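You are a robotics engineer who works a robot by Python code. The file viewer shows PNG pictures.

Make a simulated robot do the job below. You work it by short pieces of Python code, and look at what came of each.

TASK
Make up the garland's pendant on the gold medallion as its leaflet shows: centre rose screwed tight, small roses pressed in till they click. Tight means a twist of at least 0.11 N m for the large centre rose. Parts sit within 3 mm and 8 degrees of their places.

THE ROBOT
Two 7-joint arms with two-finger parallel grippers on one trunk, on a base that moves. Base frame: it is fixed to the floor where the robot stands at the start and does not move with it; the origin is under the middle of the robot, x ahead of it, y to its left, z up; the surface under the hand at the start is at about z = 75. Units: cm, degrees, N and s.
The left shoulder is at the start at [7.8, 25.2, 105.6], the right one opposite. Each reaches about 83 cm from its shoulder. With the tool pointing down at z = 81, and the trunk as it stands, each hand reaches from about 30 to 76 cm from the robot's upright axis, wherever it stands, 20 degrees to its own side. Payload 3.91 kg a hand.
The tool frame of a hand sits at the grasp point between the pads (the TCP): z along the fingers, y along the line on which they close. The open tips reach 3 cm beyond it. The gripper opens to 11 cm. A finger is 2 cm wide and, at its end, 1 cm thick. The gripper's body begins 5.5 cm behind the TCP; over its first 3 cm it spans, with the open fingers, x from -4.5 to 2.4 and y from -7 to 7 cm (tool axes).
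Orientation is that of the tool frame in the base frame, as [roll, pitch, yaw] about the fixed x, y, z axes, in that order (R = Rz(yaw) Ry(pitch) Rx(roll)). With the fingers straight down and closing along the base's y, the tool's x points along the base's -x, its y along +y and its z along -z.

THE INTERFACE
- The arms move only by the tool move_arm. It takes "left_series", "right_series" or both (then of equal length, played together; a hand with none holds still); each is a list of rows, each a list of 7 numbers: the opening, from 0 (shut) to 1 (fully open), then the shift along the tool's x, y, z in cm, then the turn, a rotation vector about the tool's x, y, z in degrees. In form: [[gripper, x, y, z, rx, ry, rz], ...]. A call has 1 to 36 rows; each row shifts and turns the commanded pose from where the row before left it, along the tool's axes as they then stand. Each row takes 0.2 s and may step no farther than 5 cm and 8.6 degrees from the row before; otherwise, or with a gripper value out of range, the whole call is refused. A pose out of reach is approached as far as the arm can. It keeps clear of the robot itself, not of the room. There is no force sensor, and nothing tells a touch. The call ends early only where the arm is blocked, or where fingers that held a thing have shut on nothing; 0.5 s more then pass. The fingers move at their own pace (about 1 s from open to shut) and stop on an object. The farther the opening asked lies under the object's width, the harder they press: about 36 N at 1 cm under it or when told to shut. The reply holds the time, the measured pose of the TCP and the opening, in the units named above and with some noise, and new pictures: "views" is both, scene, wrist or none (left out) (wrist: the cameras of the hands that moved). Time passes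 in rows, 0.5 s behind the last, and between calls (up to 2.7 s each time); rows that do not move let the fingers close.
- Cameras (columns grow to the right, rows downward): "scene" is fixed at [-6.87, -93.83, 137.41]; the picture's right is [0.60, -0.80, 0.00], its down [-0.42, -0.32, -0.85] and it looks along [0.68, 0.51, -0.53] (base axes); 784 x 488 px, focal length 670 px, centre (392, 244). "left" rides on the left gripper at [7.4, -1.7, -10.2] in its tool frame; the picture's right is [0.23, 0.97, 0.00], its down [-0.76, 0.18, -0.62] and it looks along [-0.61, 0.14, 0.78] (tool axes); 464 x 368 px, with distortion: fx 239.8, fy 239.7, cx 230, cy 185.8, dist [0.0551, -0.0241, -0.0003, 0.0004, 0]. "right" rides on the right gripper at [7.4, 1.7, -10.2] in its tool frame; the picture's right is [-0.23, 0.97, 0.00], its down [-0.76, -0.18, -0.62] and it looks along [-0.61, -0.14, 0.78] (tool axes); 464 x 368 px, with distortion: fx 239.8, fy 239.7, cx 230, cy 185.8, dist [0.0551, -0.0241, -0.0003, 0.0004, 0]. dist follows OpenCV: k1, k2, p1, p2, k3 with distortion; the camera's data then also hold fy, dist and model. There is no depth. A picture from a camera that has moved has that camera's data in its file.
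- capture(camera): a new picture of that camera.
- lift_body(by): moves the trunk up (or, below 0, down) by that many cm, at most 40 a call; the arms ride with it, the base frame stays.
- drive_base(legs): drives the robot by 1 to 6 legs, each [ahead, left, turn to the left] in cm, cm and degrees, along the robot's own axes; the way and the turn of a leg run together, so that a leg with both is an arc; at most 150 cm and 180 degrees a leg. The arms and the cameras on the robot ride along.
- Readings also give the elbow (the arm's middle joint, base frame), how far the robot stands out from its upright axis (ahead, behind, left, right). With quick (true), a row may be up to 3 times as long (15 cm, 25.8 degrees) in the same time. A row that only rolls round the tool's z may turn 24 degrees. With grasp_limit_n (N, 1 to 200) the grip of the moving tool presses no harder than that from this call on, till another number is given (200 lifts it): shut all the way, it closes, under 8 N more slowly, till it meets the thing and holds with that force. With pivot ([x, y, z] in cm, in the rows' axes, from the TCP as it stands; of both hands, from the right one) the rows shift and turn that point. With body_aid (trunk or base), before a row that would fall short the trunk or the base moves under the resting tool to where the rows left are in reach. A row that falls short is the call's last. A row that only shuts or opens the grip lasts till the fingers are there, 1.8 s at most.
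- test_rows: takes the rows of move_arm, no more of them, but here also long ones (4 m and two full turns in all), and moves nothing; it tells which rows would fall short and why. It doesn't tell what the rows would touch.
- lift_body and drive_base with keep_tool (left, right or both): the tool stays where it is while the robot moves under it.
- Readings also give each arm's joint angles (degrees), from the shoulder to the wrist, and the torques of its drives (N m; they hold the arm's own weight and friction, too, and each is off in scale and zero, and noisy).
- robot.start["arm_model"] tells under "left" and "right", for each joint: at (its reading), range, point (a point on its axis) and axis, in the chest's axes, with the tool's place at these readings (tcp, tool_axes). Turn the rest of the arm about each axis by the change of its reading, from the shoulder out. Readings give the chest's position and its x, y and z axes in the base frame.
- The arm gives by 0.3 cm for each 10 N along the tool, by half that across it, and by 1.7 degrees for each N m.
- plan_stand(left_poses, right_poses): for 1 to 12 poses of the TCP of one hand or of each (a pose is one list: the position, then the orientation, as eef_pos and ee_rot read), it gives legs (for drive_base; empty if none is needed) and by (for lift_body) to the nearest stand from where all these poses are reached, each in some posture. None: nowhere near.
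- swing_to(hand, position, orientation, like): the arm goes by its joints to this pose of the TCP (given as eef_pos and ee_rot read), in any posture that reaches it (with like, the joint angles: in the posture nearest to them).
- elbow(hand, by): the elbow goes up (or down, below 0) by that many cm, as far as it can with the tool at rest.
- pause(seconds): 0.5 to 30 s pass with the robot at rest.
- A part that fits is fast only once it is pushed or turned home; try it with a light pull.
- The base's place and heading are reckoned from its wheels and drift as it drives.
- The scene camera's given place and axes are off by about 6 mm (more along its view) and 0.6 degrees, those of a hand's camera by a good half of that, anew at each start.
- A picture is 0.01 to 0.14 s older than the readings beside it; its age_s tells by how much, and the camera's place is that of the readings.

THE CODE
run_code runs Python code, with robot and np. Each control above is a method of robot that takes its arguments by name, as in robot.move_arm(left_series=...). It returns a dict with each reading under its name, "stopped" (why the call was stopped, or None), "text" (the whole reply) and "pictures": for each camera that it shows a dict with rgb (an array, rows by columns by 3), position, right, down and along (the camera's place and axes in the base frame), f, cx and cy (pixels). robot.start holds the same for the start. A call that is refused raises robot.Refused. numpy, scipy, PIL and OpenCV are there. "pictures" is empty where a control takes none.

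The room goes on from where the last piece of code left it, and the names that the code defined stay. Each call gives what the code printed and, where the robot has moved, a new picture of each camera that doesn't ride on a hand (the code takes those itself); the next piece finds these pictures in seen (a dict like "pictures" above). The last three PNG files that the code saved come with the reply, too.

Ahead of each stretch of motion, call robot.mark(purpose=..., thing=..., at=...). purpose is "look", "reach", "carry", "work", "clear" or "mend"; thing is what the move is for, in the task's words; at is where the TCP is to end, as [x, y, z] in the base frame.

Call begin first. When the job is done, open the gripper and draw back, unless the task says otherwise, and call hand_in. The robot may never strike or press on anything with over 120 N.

Request:
begin()

```text
The code runs in /workdir/runs/start0.
t: 0.0
left_eef_pos: [42.9, -4.64, 98.96]
left_ee_rot: [180.0, 0.0, 179.9]
left_grip_width: 10.99
left_joint angles: [120.6, 2.0, -66.1, 94.9, -90.1, 113.9, -87.5]
left_joint torques: [16.25, 0.91, 6.81, -0.46, -0.1, 0.02, 0.14]
left_elbow: [41.21, 23.42, 105.37]
right_eef_pos: [29.4, -36.84, 99.43]
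right_ee_rot: [-179.9, 0.2, -179.9]
right_grip_width: 11.01
right_joint angles: [33.4, 90.8, 29.5, 139.9, 114.3, -108.2, 54.0]
right_joint torques: [3.77, 16.18, 5.74, -2.1, -0.16, 0.05, -0.09]
right_elbow: [10.14, -58.44, 107.39]
trunk travel left (down, up): [-31.8, 19.6]
robot x, y, heading: [0.04, -0.08, -0.1]
stands out: [49.0, 31.3, 31.8, 65.3]
chest position: [6.15, 0.03, 106.77]
chest axes: [[0.842, 0.0, -0.5395], [0.0, 1.0, 0.0], [0.5395, 0.0, 0.842]]
at 0 s; pictures: scene
```

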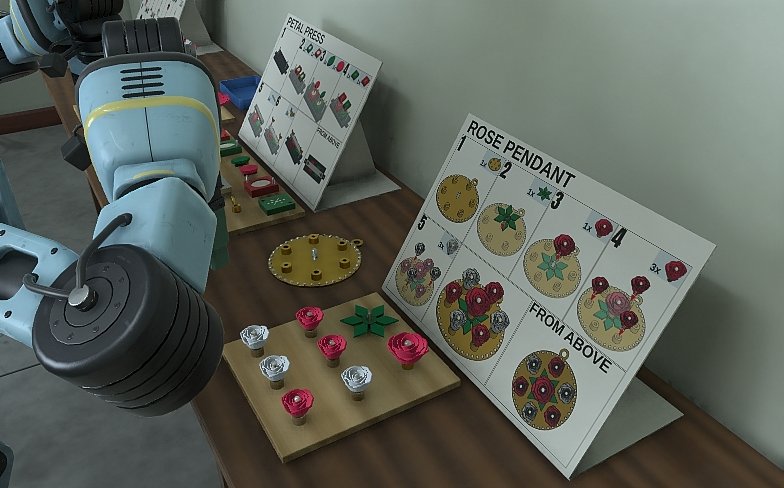

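```python
from PIL import Image
import cv2
print(robot.start.keys())
print(robot.start['text'])
print(robot.start['arm_model'])
S=robot.capture(camera='scene')
sc=S['pictures']['scene']
print({k:v for k,v in sc.items() if k!='rgb'})
Image.fromarray(sc['rgb']).crop((380,100,730,488)).resize((1400,1552),Image.LANCZOS).save('leaf.png')
L=robot.capture(camera='left')['pictures']['left']
R=robot.capture(camera='right')['pictures']['right']
print({k:v for k,v in R.items() if k!='rgb'})
Image.fromarray(L['rgb']).resize((928,736),Image.LANCZOS).save('L.png')
Image.fromarray(R['rgb']).resize((928,736),Image.LANCZOS).save('R.png')
```

```text
dict_keys(['stopped', 'text', 't', 'left_eef_pos', 'left_ee_rot', 'left_grip_width', 'left_joint angles', 'left_joint torques', 'left_elbow', 'right_eef_pos', 'right_ee_rot', 'right_grip_width', 'right_joint angles', 'right_joint torques', 'right_elbow', 'trunk travel left (down, up)', 'robot x, y, heading', 'stands out', 'chest position', 'chest axes', 'pictures', 'arm_model'])
t: 0.0
left_eef_pos: [42.9, -4.64, 98.96]
left_ee_rot: [180.0, 0.0, 179.9]
left_grip_width: 10.99
left_joint angles: [120.6, 2.0, -66.1, 94.9, -90.1, 113.9, -87.5]
left_joint torques: [16.25, 0.91, 6.81, -0.46, -0.1, 0.02, 0.14]
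left_elbow: [41.21, 23.42, 105.37]
right_eef_pos: [29.4, -36.84, 99.43]
right_ee_rot: [-179.9, 0.2, -179.9]
right_grip_width: 11.01
right_joint angles: [33.4, 90.8, 29.5, 139.9, 114.3, -108.2, 54.0]
right_joint torques: [3.77, 16.18, 5.74, -2.1, -0.16, 0.05, -0.09]
right_elbow: [10.14, -58.44, 107.39]
trunk travel left (down, up): [-31.8, 19.6]
robot x, y, heading: [0.04, -0.08, -0.1]
stands out: [49.0, 31.3, 31.8, 65.3]
chest position: [6.15, 0.03, 106.77]
chest axes: [[0.842, 0.0, -0.5395], [0.0, 1.0, 0.0], [0.5395, 0.0, 0.842]]
{'left': {'at': [120.59, 2.02, -66.11, 94.91, -90.06, 113.91, -87.53], 'range': [[-66.0, 170.0], [-23.0, 147.0], [-147.0, 147.0], [2.0, 144.0], [-164.0, 164.0], [-115.0, 115.0], [-172.0, 172.0]], 'point': [[2.0, 18.2, 0.0], [2.0, 25.2, 0.0], [10.59, 25.55, 5.08], [30.09, 23.63, 18.02], [30.15, 14.52, 22.78], [24.9, -4.56, 29.47], [27.86, -4.56, 24.84]], 'axis': [[0.0, -1.0, 0.0], [-0.509, 0.0, 0.8608], [-0.8603, -0.0352, -0.5086], [0.4776, -0.4048, -0.7798], [0.2514, 0.9134, -0.3202], [0.8413, -0.0427, 0.5389], [-0.5394, -0.0001, 0.842]], 'slides': [False, False, False, False, False, False, False], 'tcp': [35.14, -4.55, 13.47], 'tool_axes': [[-0.842, -0.0004, -0.5394], [-0.0004, 1.0, -0.0001], [0.5394, 0.0001, -0.842]]}, 'right': {'at': [33.36, 90.81, 29.47, 139.9, 114.33, -108.24, 53.97], 'range': [[-66.0, 170.0], [-23.0, 147.0], [-147.0, 147.0], [2.0, 144.0], [-164.0, 164.0], [-115.0, 115.0], [-172.0, 172.0]], 'point': [[2.0, -18.2, 0.0], [2.0, -25.2, 0.0], [1.92, -35.18, 0.12], [3.11, -58.46, 3.06], [7.1, -52.81, 10.67], [13.37, -36.74, 22.45], [16.34, -36.75, 17.83]], 'axis': [[0.0, -1.0, 0.0], [-0.8353, 0.0, -0.5498], [-0.0078, -0.9999, 0.0118], [-0.8896, 0.0123, 0.4566], [0.3001, 0.7693, 0.564], [0.6802, -0.5871, 0.4388], [0.5412, -0.0015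, -0.8409]], 'slides': [False, False, False, False, False, False, False], 'tcp': [23.65, -36.77, 6.48], 'tool_axes': [[-0.8409, -0.0013, -0.5412], [-0.0003, 1.0, -0.0019], [0.5412, -0.0015, -0.8409]]}}
{'position': array([ -6.87, -93.83, 137.41]), 'right': array([ 0.5984, -0.8012,  0.    ]), 'down': array([-0.4224, -0.3155, -0.8497]), 'along': array([ 0.6808,  0.5084, -0.5272]), 'f': 670.4, 'cx': 392.0, 'cy': 244.0, 'age_s': 0.016}
{'position': array([ 22.12, -34.96, 109.56]), 'right': array([ 0.2263,  0.974 , -0.0027]), 'down': array([ 0.7604, -0.175 ,  0.6254]), 'along': array([ 0.6088, -0.1436, -0.7803]), 'f': 239.8, 'cx': 230.0, 'cy': 185.8, 'fy': 239.7, 'dist': array([ 0.0551, -0.0241, -0.0003,  0.0004,  0.    ]), 'model': 'radial', 'age_s': 0.02}
at 0 s; pictures: leaf.png, L.png, R.png
```

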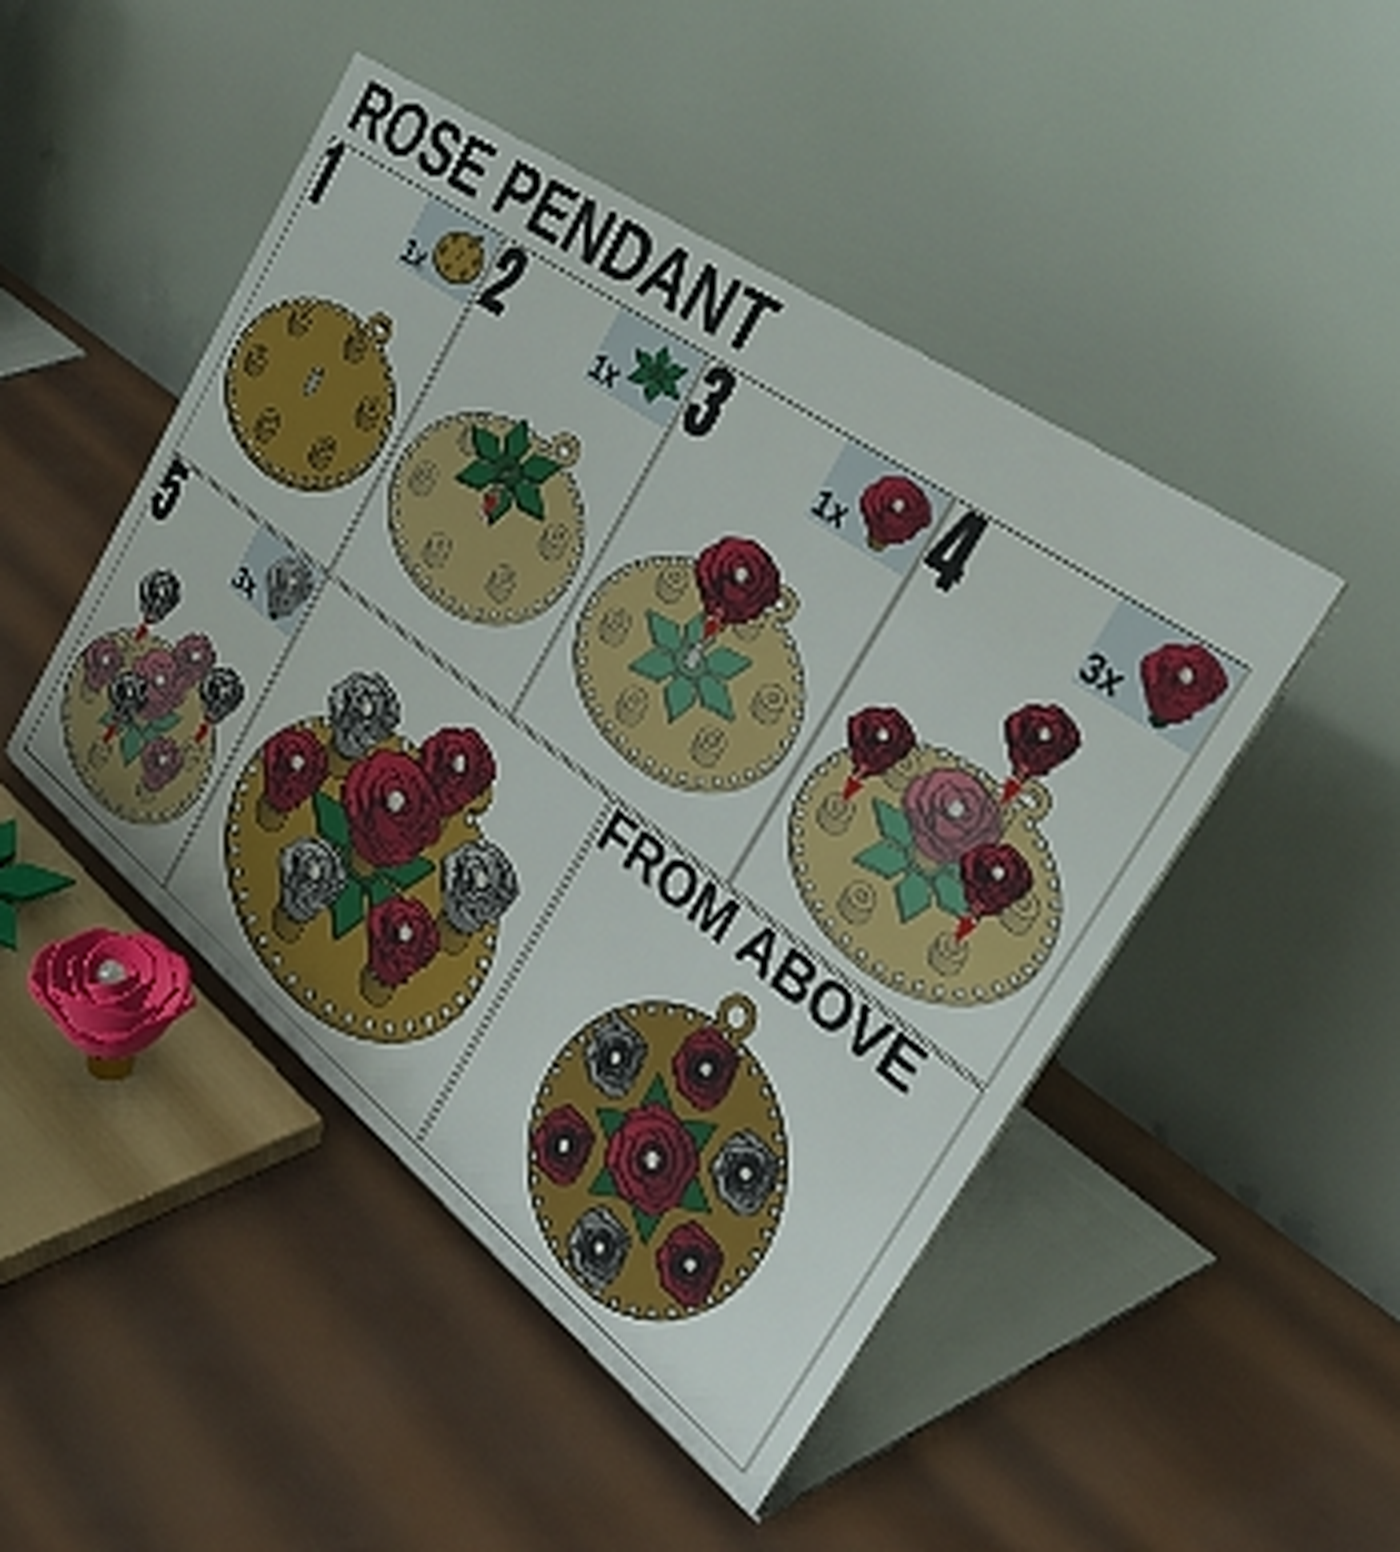

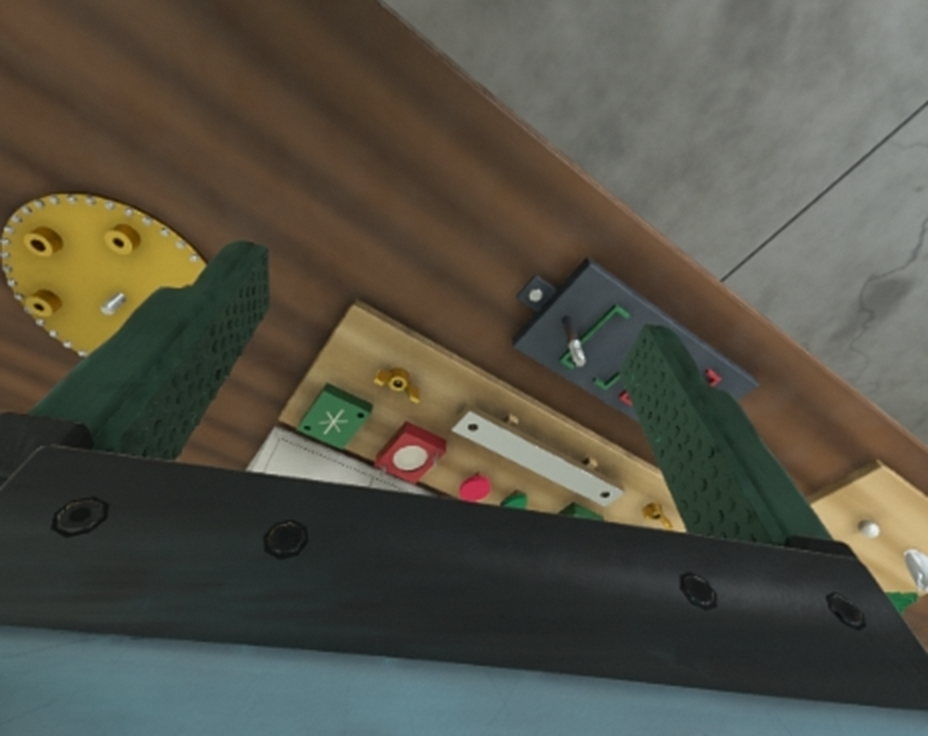

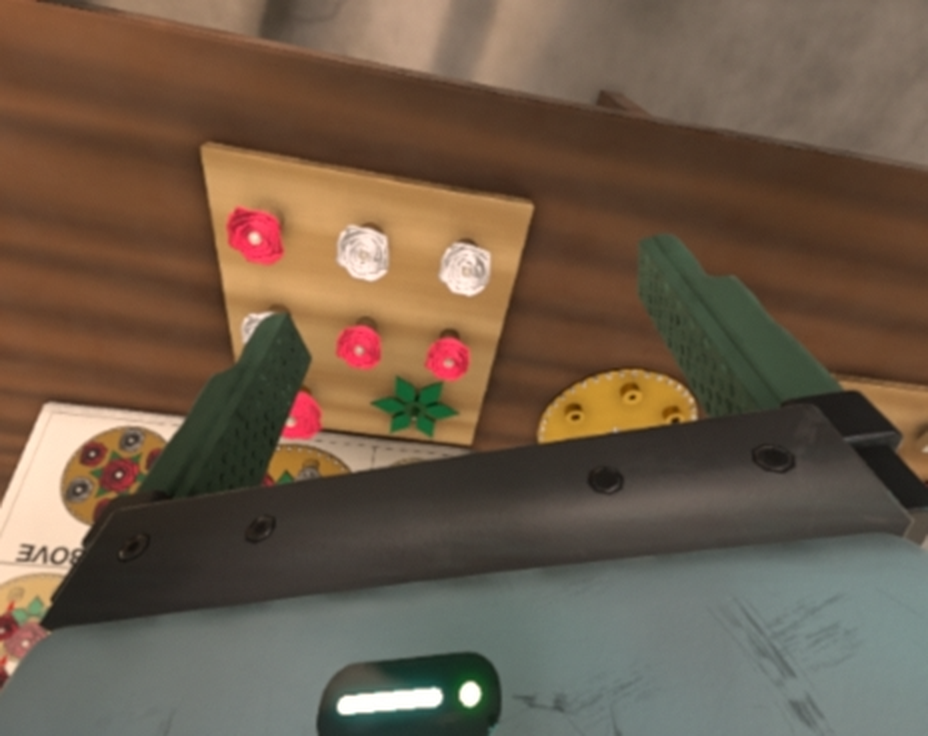

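```python
from scipy.spatial.transform import Rotation as Rot
def cap(cam,n=6):
    ps=[robot.capture(camera=cam)['pictures'][cam] for i in range(n)]
    p=dict(ps[-1]); p['rgb']=np.mean([q['rgb'].astype(float) for q in ps],0).round().astype(np.uint8)
    for k in ('position','right','down','along'):
        p[k]=np.mean([q[k] for q in ps],0)
    return p
def crop(p,box,s,name,gam=1.0,grid=0):
    a=p['rgb'] if isinstance(p,dict) else p
    a=(255*(a/255.)**gam).astype(np.uint8)
    im=Image.fromarray(a).crop(box); im=im.resize((int(im.width*s),int(im.height*s)),Image.BICUBIC)
    if grid:
        from PIL import ImageDraw
        d=ImageDraw.Draw(im)
        for x in range((box[0]//grid+1)*grid,box[2],grid):
            X=(x+.5-box[0])*s; d.line([(X,0),(X,8)],fill=(255,255,0)); d.text((X+2,8),str(x),fill=(255,255,0))
        for y in range((box[1]//grid+1)*grid,box[3],grid):
            Y=(y+.5-box[1])*s; d.line([(0,Y),(8,Y)],fill=(255,255,0)); d.text((10,Y-5),str(y),fill=(255,255,0))
    im.save(name); return im
sc0=cap('scene',10); L0=cap('left',10); R0=cap('right',10)
r=robot.capture(camera='scene'); print(r['text'])
crop(sc0,(215,280,475,470),6,'a.png',0.8,20)
crop(sc0,(255,220,385,300),11,'b.png',0.8,10)
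crop(R0,(90,60,370,240),5,'c.png',1,20)
```

```text
taken
at 0 s; pictures: a.png, b.png, c.png
```

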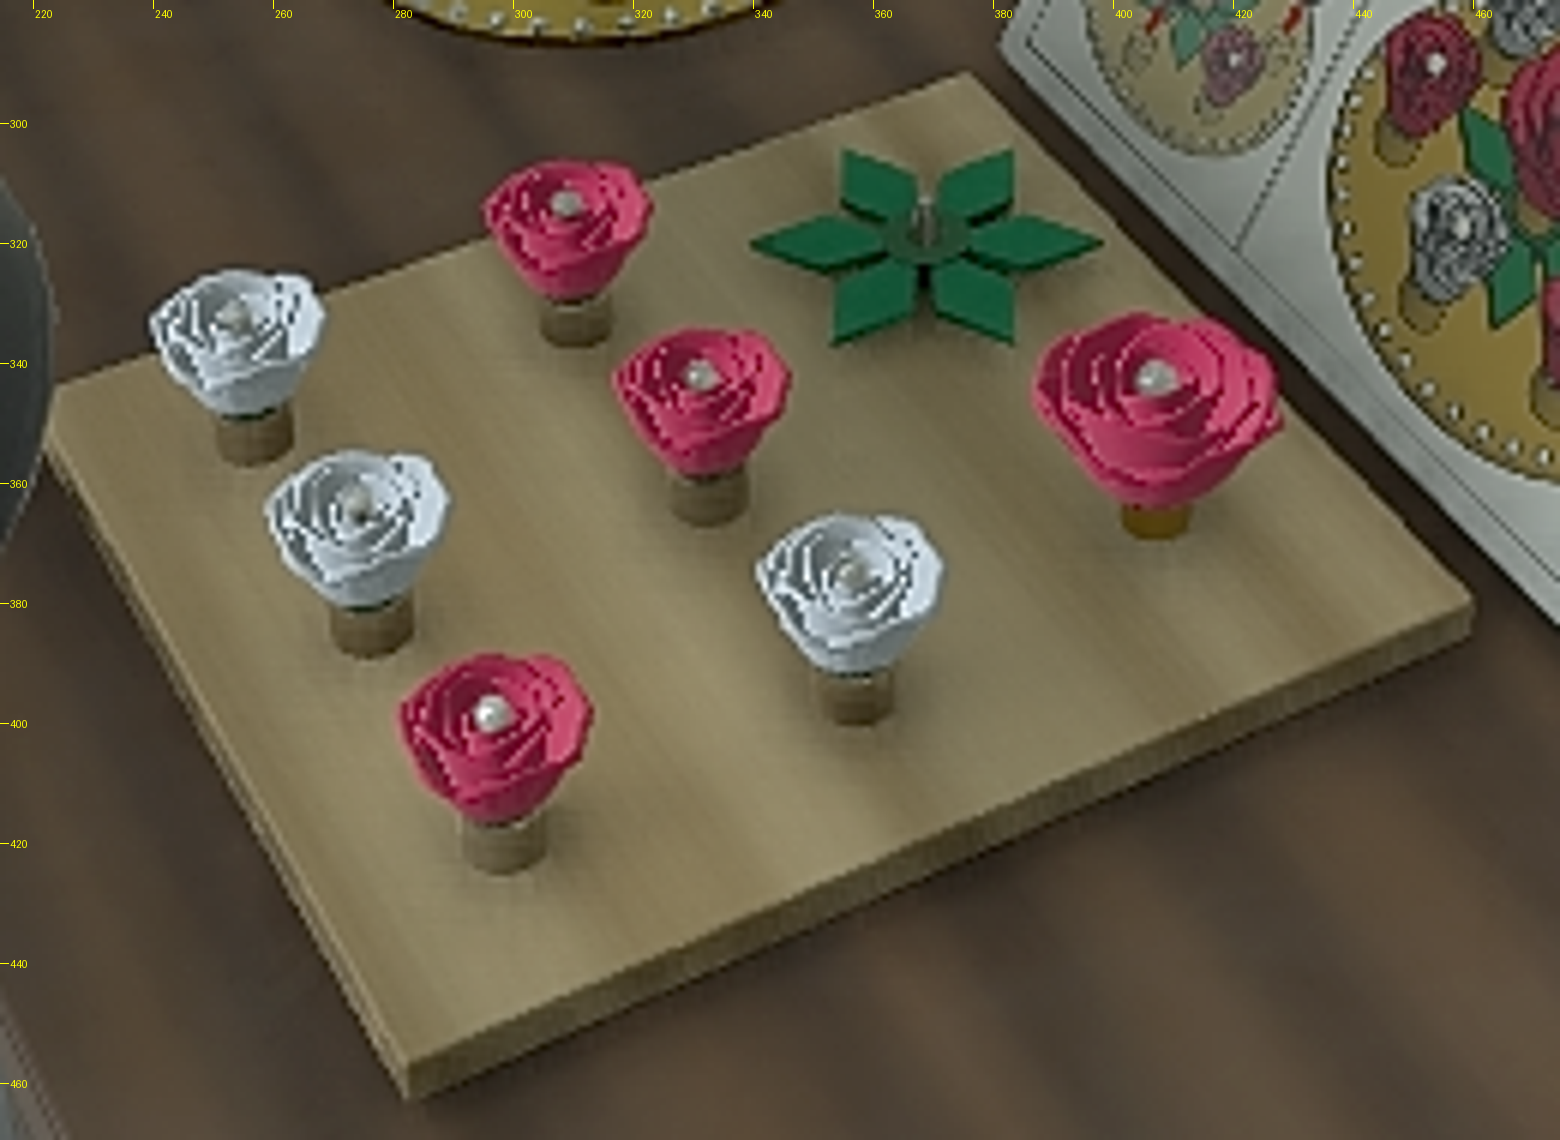

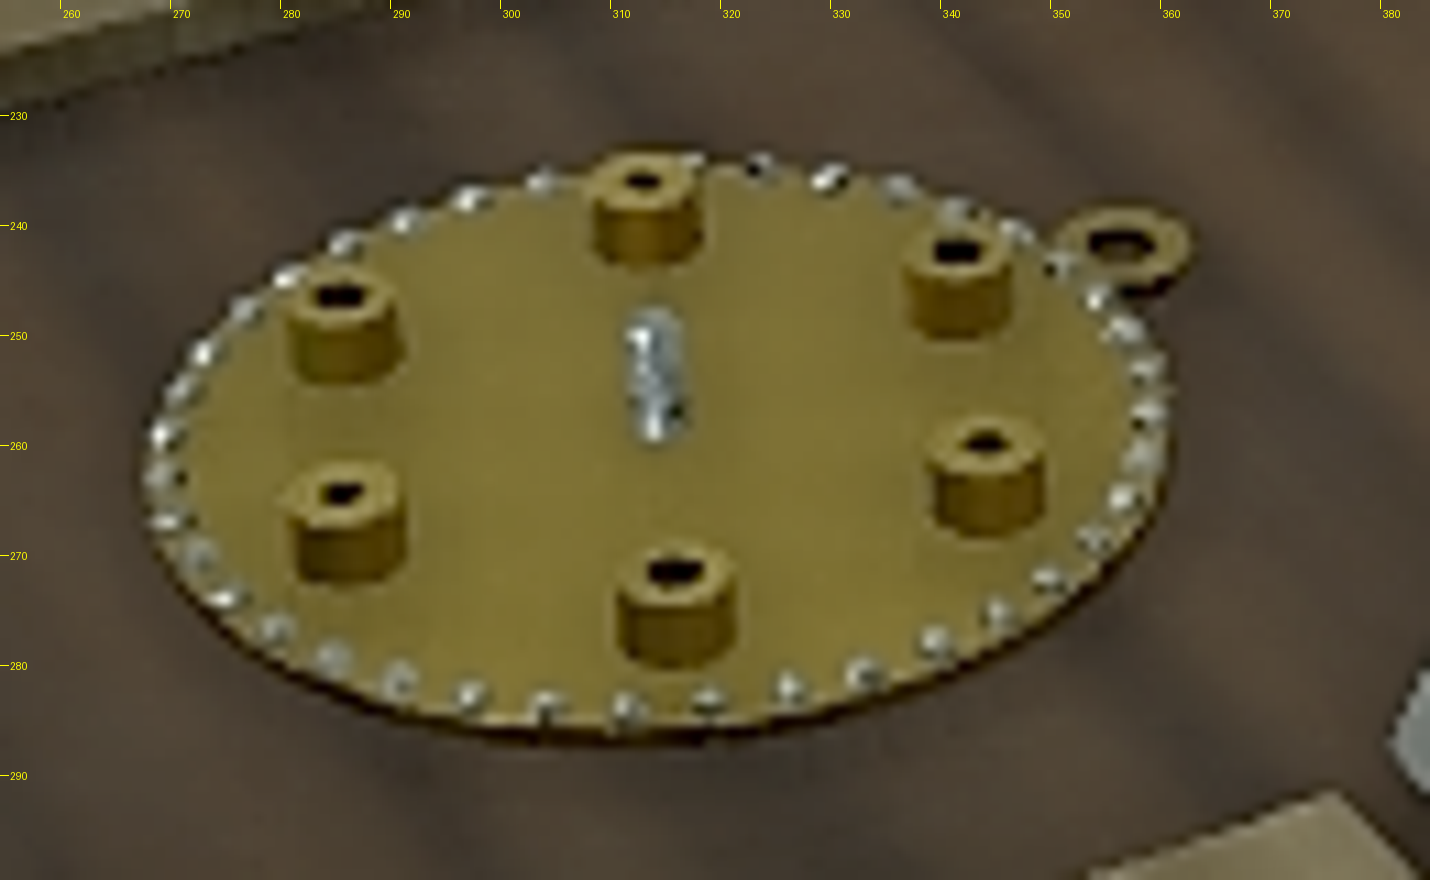

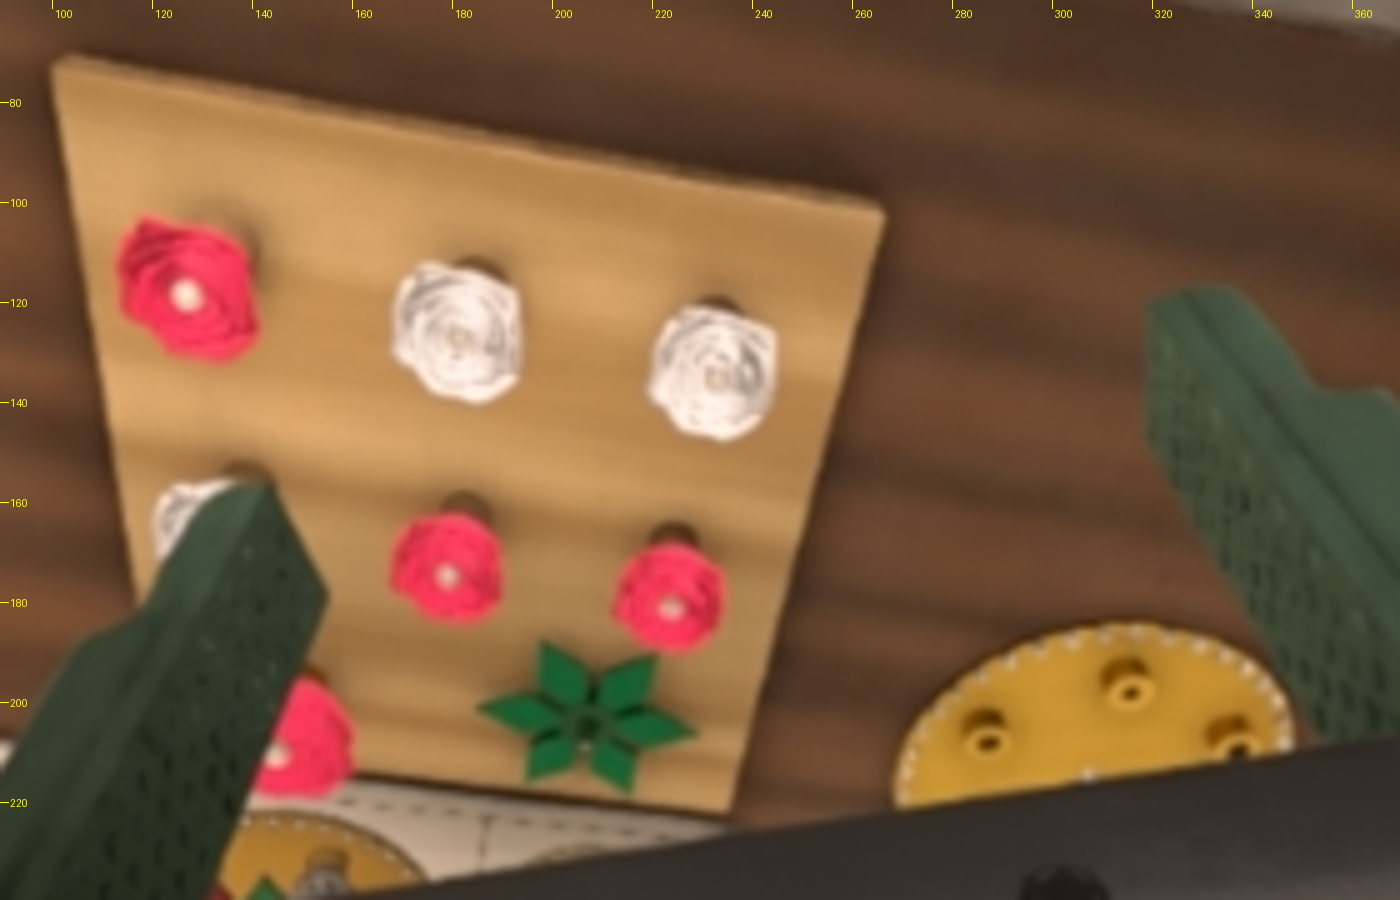

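```python
def K_(p): return np.array([[p['f'],0,p['cx']],[0,p.get('fy',p['f']),p['cy']],[0,0,1.]])
def D_(p): return np.array(p.get('dist',np.zeros(5)),float)
def Rc(p): return np.array([p['right'],p['down'],p['along']]).T
def ray(p,uv):
    n=cv2.undistortPoints(np.array([[uv]],float),K_(p),D_(p))[0,0]
    d=Rc(p)@np.array([n[0],n[1],1]); return np.array(p['position'],float),d/np.linalg.norm(d)
def proj(p,X):
    X=np.atleast_2d(np.array(X,float)); c=(X-p['position'])@np.linalg.inv(Rc(p)).T
    return cv2.projectPoints(c,np.zeros(3),np.zeros(3),K_(p),D_(p))[0][:,0].squeeze()
def onz(p,uv,z):
    o,d=ray(p,uv); return o+d*(z-o[2])/d[2]
def tri(*obs):
    A=np.zeros((3,3));b=np.zeros(3)
    for p,uv in obs:
        o,d=ray(p,uv);M=np.eye(3)-np.outer(d,d);A+=M;b+=M@o
    X=np.linalg.solve(A,b)
    return X.round(2),[(proj(p,X)-uv).round(1) for p,uv in obs]
np.set_printoptions(suppress=True,precision=3,linewidth=160)
fa=lambda x,y:(215+x/6,280+y/6); fb=lambda x,y:(255+x/11,220+y/11); fc=lambda x,y:(90+x/5,60+y/5)
pts={'r1':(fa(492,713),fc(186,294)),'w1':(fa(357,503),fc(458,340)),'w2':(fa(236,318),fc(718,376)),'r2':(fa(701,376),fc(448,576)),'r3':(fa(567,204),fc(672,608)),'big':(fa(1156,378),fc(276,756)),
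'c1':(fa(409,1068),fc(52,68)),'c2':(fa(968,71),fc(731,812)),
's3':(fb(342,493),fc(1130,692)),'s4':(fb(675,571),fc(989,742)),'s2':(fb(339,296),fc(1240,750)),
'l1':(fa(750,243),fc(660,654)),'l2':(fa(833,343),fc(541,638)),'l3':(fa(1013,340),fc(476,708)),'l4':(fa(1105,241),fc(526,781)),'l5':(fa(1013,148),fc(632,795)),'l6':(fa(843,149),fc(699,733))}
for k,(a,b) in pts.items(): print(k,tri((sc0,a),(R0,b)))
crop(L0,(0,85,130,190),10,'a.png',1,10)
crop(sc0,(500,335,590,440),12,'b.png',0.8,10)
crop(sc0,(330,290,440,380),12,'c.png',0.7,10)
```

```text
r1 (array([ 31.82, -50.67,  80.51]), [array([-2.9,  2.7]), array([0.2, 3.7])])
w1 (array([ 34.43, -44.37,  80.65]), [array([-2.7,  2.5]), array([0. , 3.5])])
w2 (array([ 36.98, -38.02,  80.69]), [array([-2.9,  2.7]), array([-0.1,  3.9])])
r2 (array([ 41.75, -47.41,  80.48]), [array([-2.5,  3.3]), array([0.2, 3.5])])
r3 (array([ 44.41, -41.07,  80.55]), [array([-2.2,  3.2]), array([0.2, 3.4])])
big (array([ 47.34, -55.57,  80.77]), [array([-1.8,  3.3]), array([0.2, 2.9])])
c1 (array([ 26.8 , -52.95,  76.79]), [array([-2.8,  2.1]), array([0.3, 3.3])])
c2 (array([ 58.08, -42.03,  76.65]), [array([-1.6,  3.5]), array([0.4, 2.9])])
s3 (array([ 54.32, -26.54,  77.41]), [array([-2. ,  3.5]), array([0.5, 3.5])])
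s4 (array([ 55.93, -31.63,  77.22]), [array([-1.8,  3.6]), array([0.5, 3.4])])
s2 (array([ 58.42, -22.51,  77.21]), [array([-1.6,  3.5]), array([0.8, 3.4])])
l1 (array([ 48.76, -42.65,  77.35]), [array([-2.2,  3.4]), array([0.3, 3.2])])
l2 (array([ 47.13, -46.54,  77.32]), [array([-2.3,  3.4]), array([0.2, 3.2])])
l3 (array([ 49.7 , -49.84,  77.36]), [array([-2. ,  3.4]), array([0.2, 2.9])])
l4 (array([ 53.98, -49.33,  77.21]), [array([-1.9,  3.7]), array([0.3, 3. ])])
l5 (array([ 55.48, -45.46,  77.35]), [array([-1.7,  3.4]), array([0.4, 2.9])])
l6 (array([ 52.86, -42.16,  77.37]), [array([-2. ,  3.7]), array([0.4, 3.3])])
at 0 s; pictures: a.png, b.png, c.png
```

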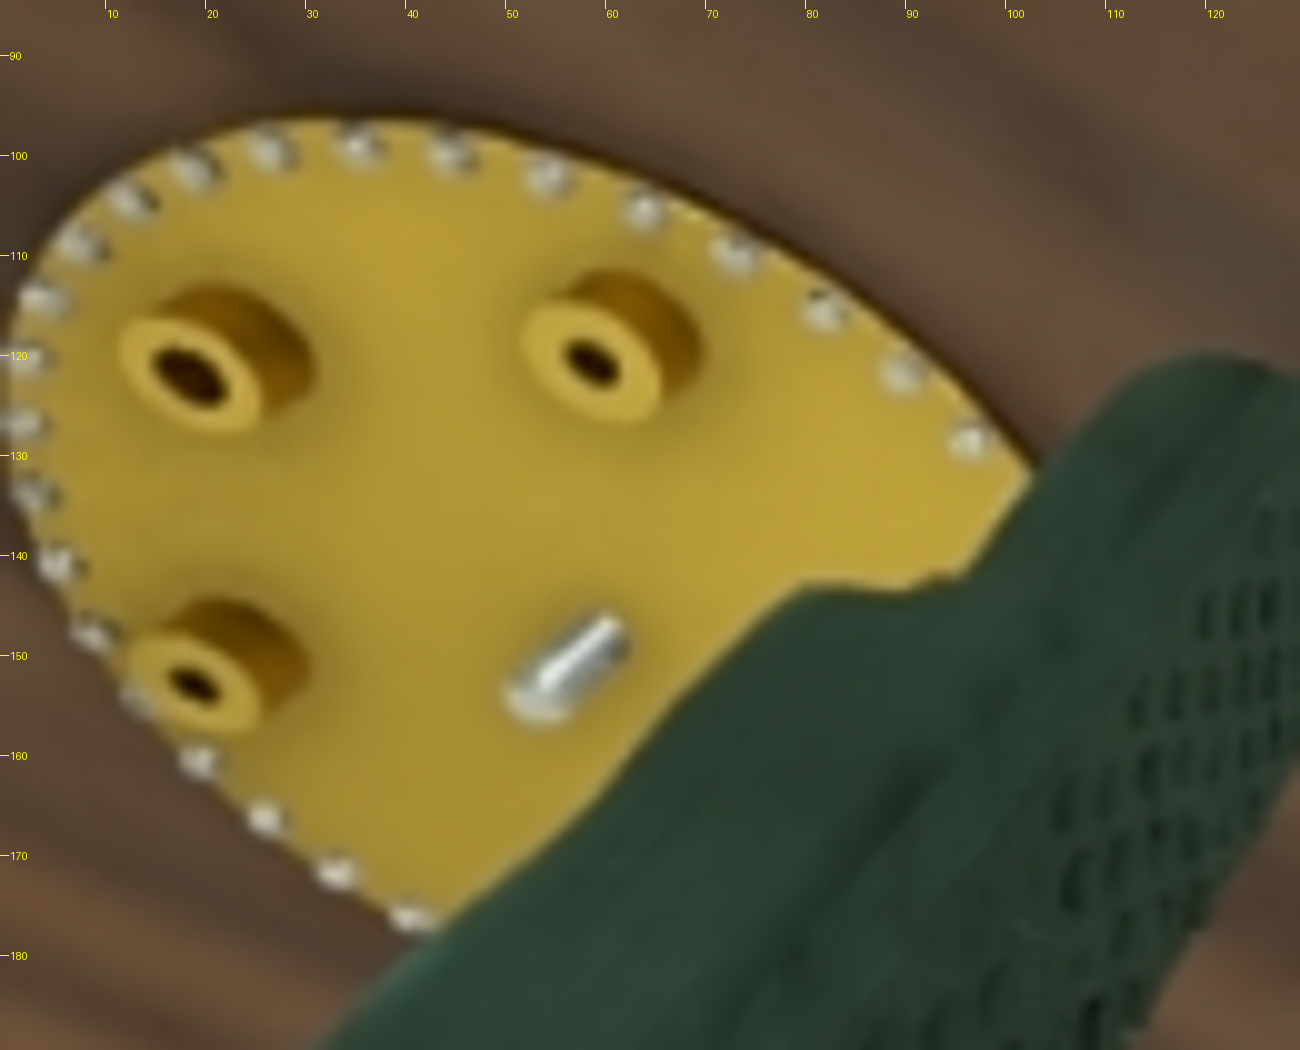

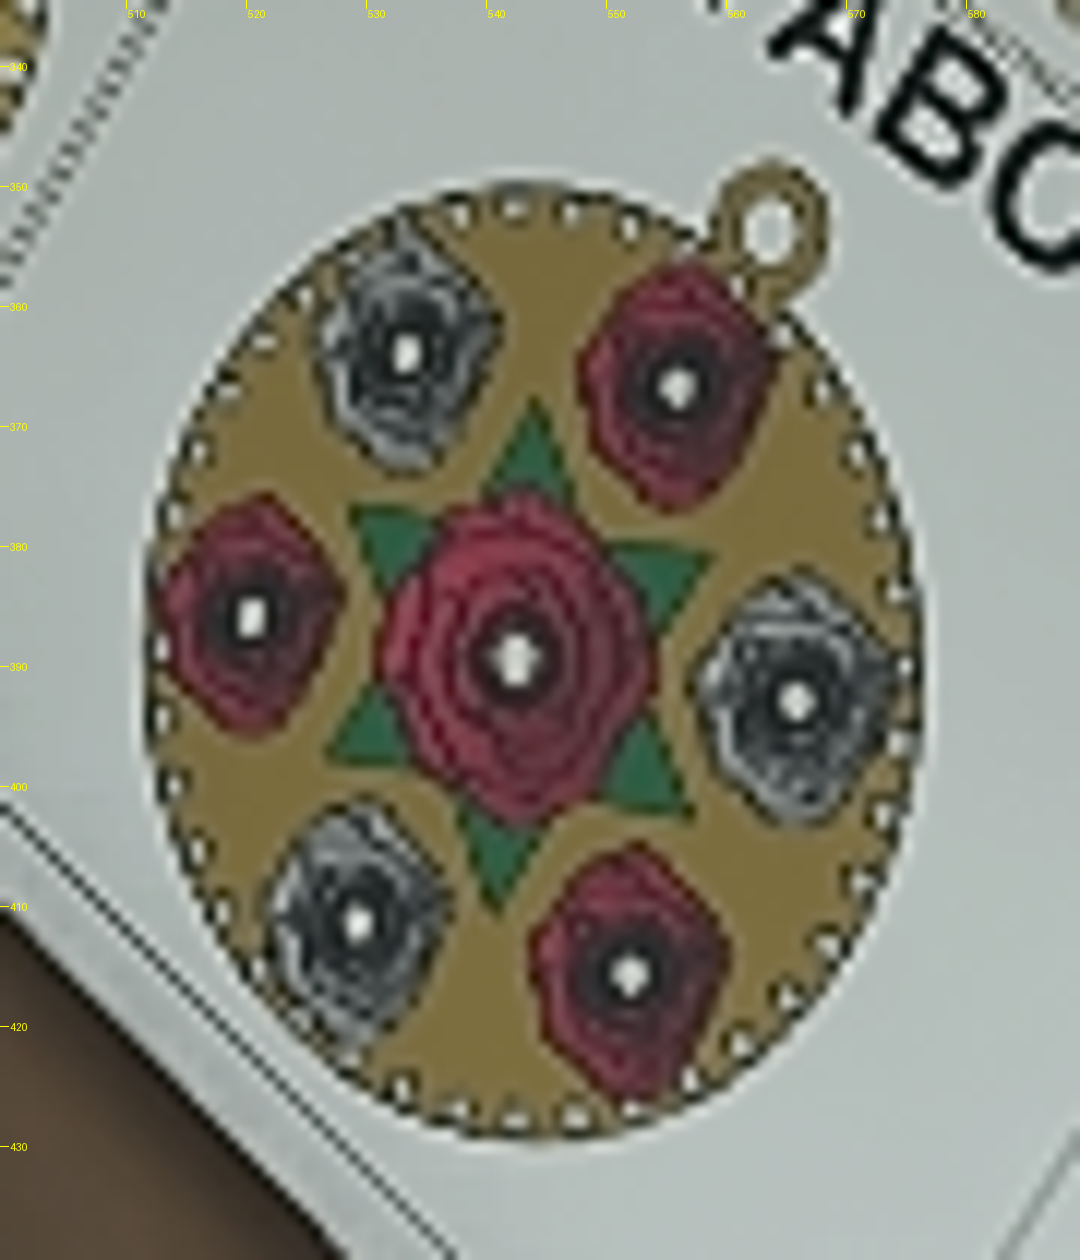

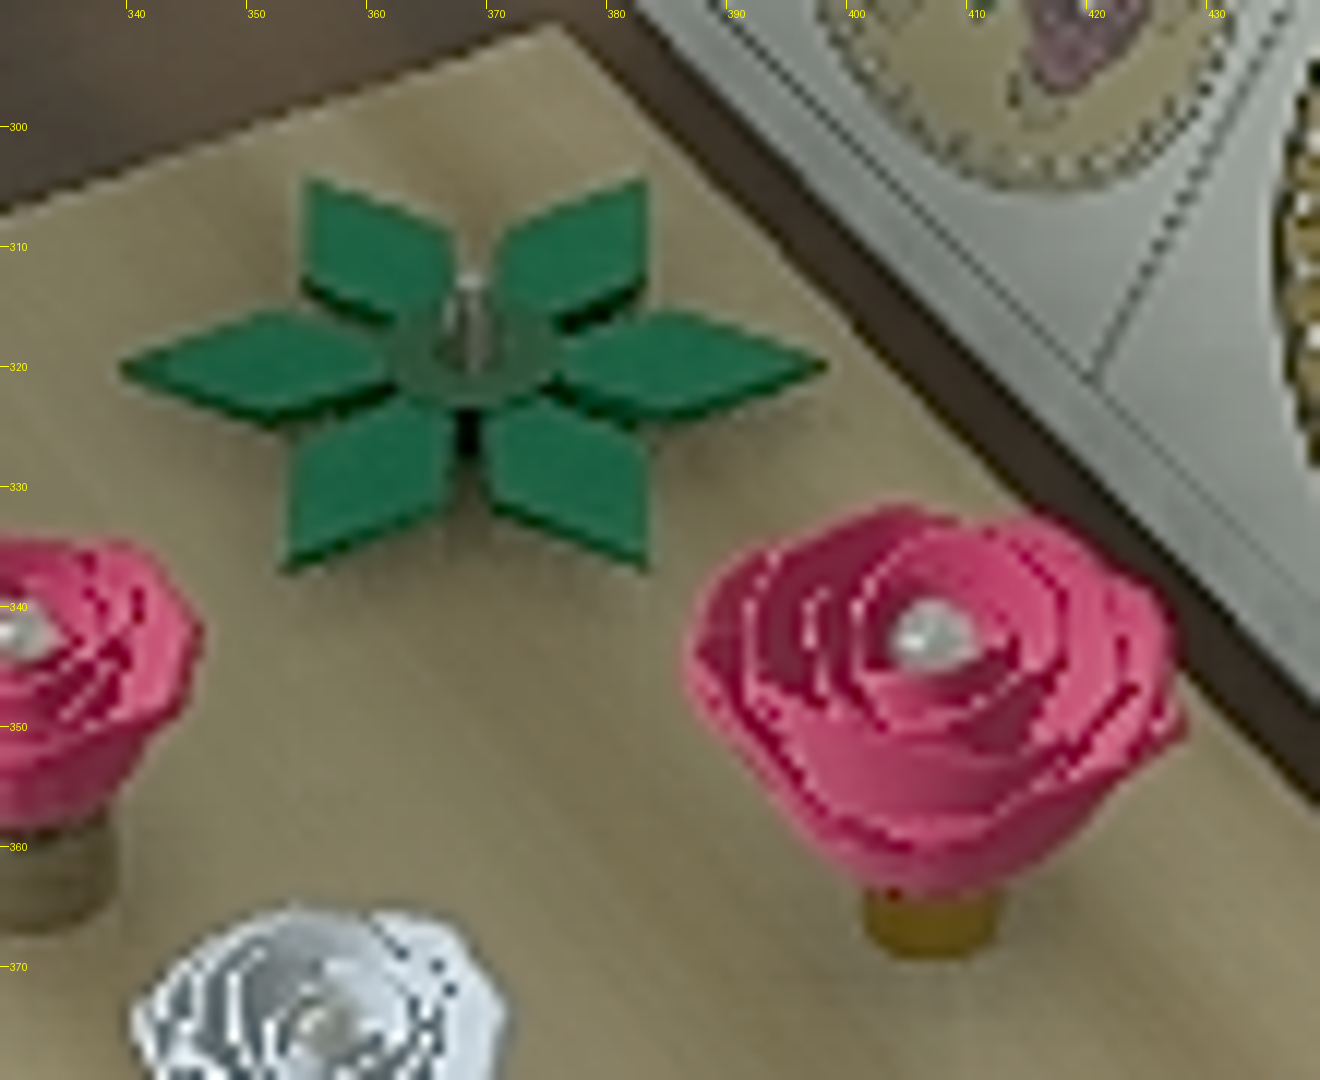

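```python
fl=lambda x,y:(x/10,85+y/10)
for k,(a,b) in {'s4':(fb(675,571),fl(190,376)),'s3':(fb(342,493),fl(591,363)),'s5':(fb(985,442),fl(194,685)),'stud':(fb(654,322),fl(538,700))}.items(): print(k,tri((sc0,a),(L0,b)))
print('edge R',onz(R0,(60,0),75),onz(R0,(464,84),75))
print('edge L',onz(L0,(190,0),75),onz(L0,(464,226),75))
print('edge S',onz(sc0,(222,486),75),onz(sc0,(190,400),75))
print('leaflet bottom',onz(sc0,(382,288),75),onz(sc0,(570,480),75),'back',onz(sc0,(684,414),75))
print('leaflet2 bottom',onz(sc0,(315,211),75),onz(sc0,(239,135),75))
print('board2',onz(L0,(179,151),76.5),onz(L0,(139,210),76.5))
print('leaflet corner',tri((sc0,(570,480)),(R0,(22,202))))
# top of leaflet: side edges perpendicular to bottom edge
A=onz(sc0,(382,288),75);B=onz(sc0,(570,480),75);e=(A-B)/np.linalg.norm(A-B)
for uv,P in (((469,113),A),((716,246),B)):
    o,d=ray(sc0,uv); t=(P-o)@e/(d@e); print('top',o+t*d)
for k,uv in dict(s0=(956,250),s1=(643,181),s2=(339,296),s3=(342,493),s4=(675,571),s5=(985,442)).items(): print(k,onz(sc0,fb(*uv),77))
ps=[robot.capture(camera='right') for i in range(4)]
print(ps[0].keys())
for q in ps: print(q['pictures']['right']['position'],q['pictures']['right']['along'])
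crop(sc0,(0,0,400,488),3,'a.png',0.7,50)
import inspect
print([m for m in dir(robot) if not m.startswith('_')])
```

```text
s4 (array([ 56.42, -31.37,  77.29]), [array([-1. ,  1.3]), array([-0.7,  1.7])])
s3 (array([ 54.97, -26.07,  77.28]), [array([-1.2,  1.4]), array([-0.8,  2. ])])
s5 (array([ 61.77, -32.75,  77.28]), [array([-0.7,  1.1]), array([-0.6,  1.3])])
stud (array([ 60.37, -27.42,  78.03]), [array([-0.9,  1.4]), array([-0.7,  1.7])])
edge R [ 18.846 -53.844  75.   ] [39.069 -6.759 75.   ]
edge L [ 37.422 -10.332  75.   ] [61.51 48.72 75.  ]
edge S [ 21.313 -49.1    75.   ] [ 27.756 -35.598  75.   ]
leaflet bottom [ 62.09 -40.34  75.  ] [ 45.319 -79.887  75.   ] back [ 63.243 -87.156  75.   ]
leaflet2 bottom [ 74.504 -14.63   75.   ] [91.451 25.288 75.   ]
board2 [56.005 -9.588 76.5  ] [ 70.502 -15.618  76.5  ]
leaflet corner (array([ 44.02, -80.1 ,  75.88]), [array([-2. ,  3.5]), array([0.2, 2.3])])
top [ 75.981 -46.232 101.448]
top [ 58.936 -85.662 101.426]
s0 [ 66.333 -28.446  77.   ]
s1 [ 64.955 -23.129  77.   ]
s2 [ 59.605 -21.695  77.   ]
s3 [ 55.675 -25.608  77.   ]
s4 [ 57.097 -30.941  77.   ]
s5 [ 62.423 -32.34   77.   ]
dict_keys(['stopped', 'text', 'taken', 'pictures'])
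[ 22.12 -34.96 109.56] [ 0.609 -0.144 -0.78 ]
[ 22.12 -34.96 109.56] [ 0.609 -0.144 -0.78 ]
[ 22.12 -34.96 109.56] [ 0.609 -0.144 -0.78 ]
[ 22.12 -34.96 109.56] [ 0.609 -0.144 -0.78 ]
['Refused', 'start']
at 0 s; pictures: a.png
```

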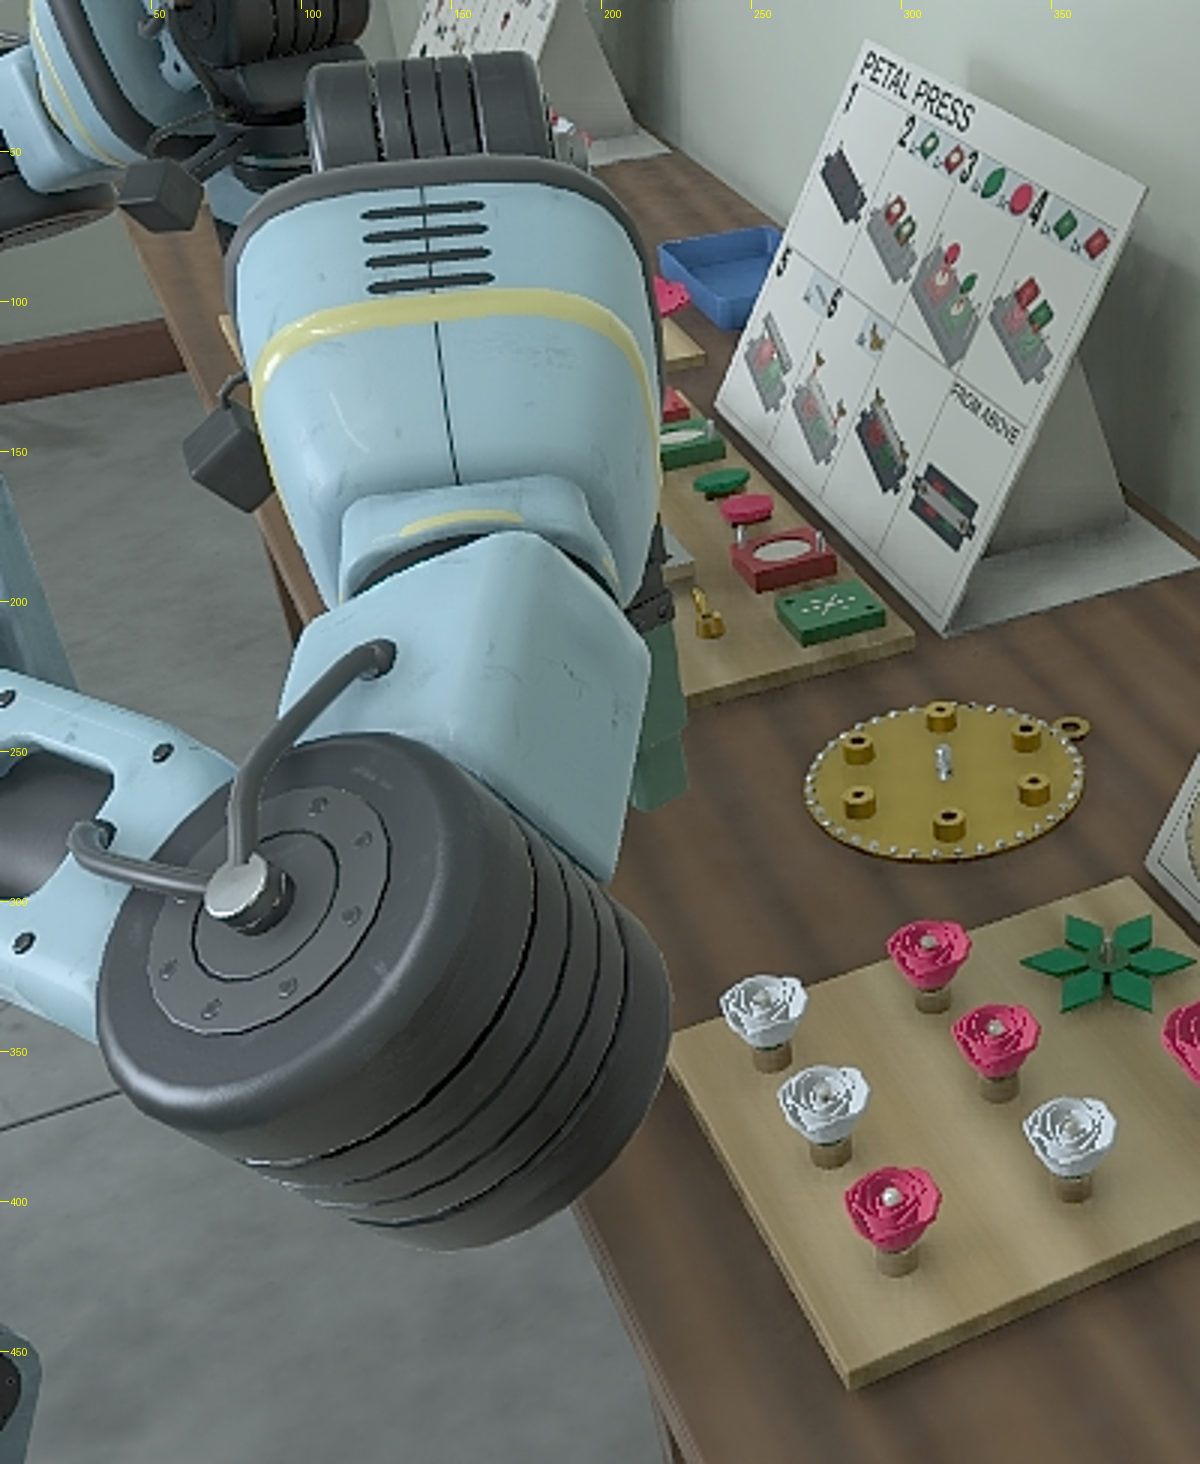

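```python
from scipy.spatial.transform import Slerp
from scipy.optimize import least_squares
def eul(r): return Rot.from_euler('xyz',r,degrees=True).as_matrix()
def U(a): a=np.radians(a); return np.array([np.cos(a),np.sin(a),0.])
Z=np.array([0,0,1.])
def Rd(a,tilt=0):  # tool x (camera side) toward base angle a; tilt leans the hand's body toward a
    t=np.radians(tilt);u=U(a); z=-u*np.sin(t)-Z*np.cos(t); x=u*np.cos(t)-Z*np.sin(t)
    return np.array([x,np.cross(z,x),z]).T
st=robot.start
MT={'left':np.array([7.4,-1.7,-10.2]),'right':np.array([7.4,1.7,-10.2])}
for h,p in (('left',L0),('right',R0)):
    Rt=eul(st[h+'_ee_rot']); print(h,Rt.T@(p['position']-st[h+'_eef_pos'])); print((Rt.T@Rc(p)).T)
cmd={h:[np.array(st[h+'_eef_pos'],float),eul(st[h+'_ee_rot']),1.0] for h in ('left','right')}
last=st; LOG=[]
def path(h,wps,rnd=2.0):
    P=[cmd[h][0]];Rs=[cmd[h][1]];G=[cmd[h][2]]
    for w in wps:
        P.append(P[-1] if w[0] is None else np.array(w[0],float)); Rs.append(Rs[-1] if w[1] is None else w[1]); G.append(G[-1] if w[2] is None else w[2])
    return np.array(P),Rot.from_matrix(np.array(Rs)),np.array(G)
def cost(P,Rs,v,w):
    return np.array([max(np.linalg.norm(P[i+1]-P[i])/v,np.degrees((Rs[i].inv()*Rs[i+1]).magnitude())/w,1e-3) for i in range(len(P)-1)])
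def sample(h,wps,v,w,n=None):
    P,Rs,G=path(h,wps); c=np.r_[0,np.cumsum(cost(P,Rs,v,w))]
    if n is None: return int(np.ceil(c[-1]+(1.2 if c[-1]>1 else 0)))
    wt=np.ones(n)
    if n>2: wt[0]=.5; wt[-1]=.35
    s=np.minimum(np.cumsum(wt)/wt.sum()*c[-1],c[-1])
    pos=np.array([np.interp(s,c,P[:,k]) for k in range(3)]).T
    return pos,Slerp(c,Rs)(s).as_matrix(),np.interp(s,c,G)
def rows_of(h,pos,Rs,g):
    p,R,_=cmd[h];out=[]
    for q,Q,gg in zip(pos,Rs,g):
        out.append([float(np.clip(gg,0,1))]+[float(x) for x in R.T@(q-p)]+[float(x) for x in Rot.from_matrix(R.T@Q).as_rotvec(degrees=True)]); p,R=q,Q
    return out
def apply_rows(h,rows):
    p,R,g=cmd[h]
    for r in rows:
        p=p+R@np.array(r[1:4]);R=R@Rot.from_rotvec(r[4:7],degrees=True).as_matrix();g=r[0]
    cmd[h]=[p,R,g]
def report(r,hs):
    print('t',r['t'],'stopped',r['stopped'],'chest',r['chest position'])
    for h in hs:
        print(h,'pos',r[h+'_eef_pos'],'err',(np.array(r[h+'_eef_pos'])-cmd[h][0]).round(2),'roterr',Rot.from_matrix(eul(r[h+'_ee_rot'])@cmd[h][1].T).as_rotvec(degrees=True).round(2),'grip',r[h+'_grip_width'])
        print('   q',r[h+'_joint angles'],'tau',r[h+'_joint torques'],'elbow',r[h+'_elbow'])
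def send(rows,quiet=False,**kw):
    global last
    r=robot.move_arm(**{h+'_series':v for h,v in rows.items()},**kw)
    for h,v in rows.items(): apply_rows(h,v)
    last=r; LOG.append(({k:v for k,v in r.items() if k!='pictures'},{h:[np.copy(x) for x in cmd[h]] for h in cmd}))
    if not quiet or r['stopped']: report(r,rows.keys())
    if r['stopped']: print(r['text'])
    return r
def go(left=None,right=None,v=3.5,w=7.5,test=False,**kw):
    W={h:x for h,x in (('left',left),('right',right)) if x}
    n=max(sample(h,x,v,w) for h,x in W.items())
    rows={h:rows_of(h,*sample(h,x,v,w,n)) for h,x in W.items()}
    if test:
        r=robot.test_rows(**{h+'_series':v for h,v in rows.items()}); print(n,r['text']); return r
    return send(rows,**kw)
M=np.array([60.2,-27.6,75.6])
RL=Rd(135,50)
tipL=M+U(135)*5.7+Z*0.77
tcpL=tipL-3*RL[:,2]
hovL=tcpL+U(135)*1.5+Z*3.5
print(tcpL,hovL)
leaf=np.array([51.3,-46.0,77.3])
go(left=[(hovL,RL,0.18)],right=[(leaf+[-2,0,11],Rd(187.6),0.75)],test=True)
# petal press stud & base near the left arm
print(onz(L0,(283,160),76.5),[onz(L0,(290,182),z) for z in (80,82,84)],onz(L0,(268,146),75.5),onz(L0,(294,130),76.5))
```

```text
left [  7.287  -1.573 -10.28 ]
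[[ 0.229  0.974 -0.   ]
 [-0.762  0.179 -0.622]
 [-0.606  0.143  0.783]]
right [  7.241   1.875 -10.159]
[[-0.228  0.974  0.002]
 [-0.762 -0.177 -0.622]
 [-0.606 -0.143  0.783]]
[ 54.544 -21.944  78.298] [ 53.484 -20.884  81.798]
11 every row is in reach
[53.883  6.798 76.5  ] [array([55.431,  7.887, 80.   ]), array([54.075,  6.923, 82.   ]), array([52.719,  5.96 , 84.   ])] [52.516  3.942 75.5  ] [48.663  6.481 76.5  ]
at 0 s; pictures: scene
```

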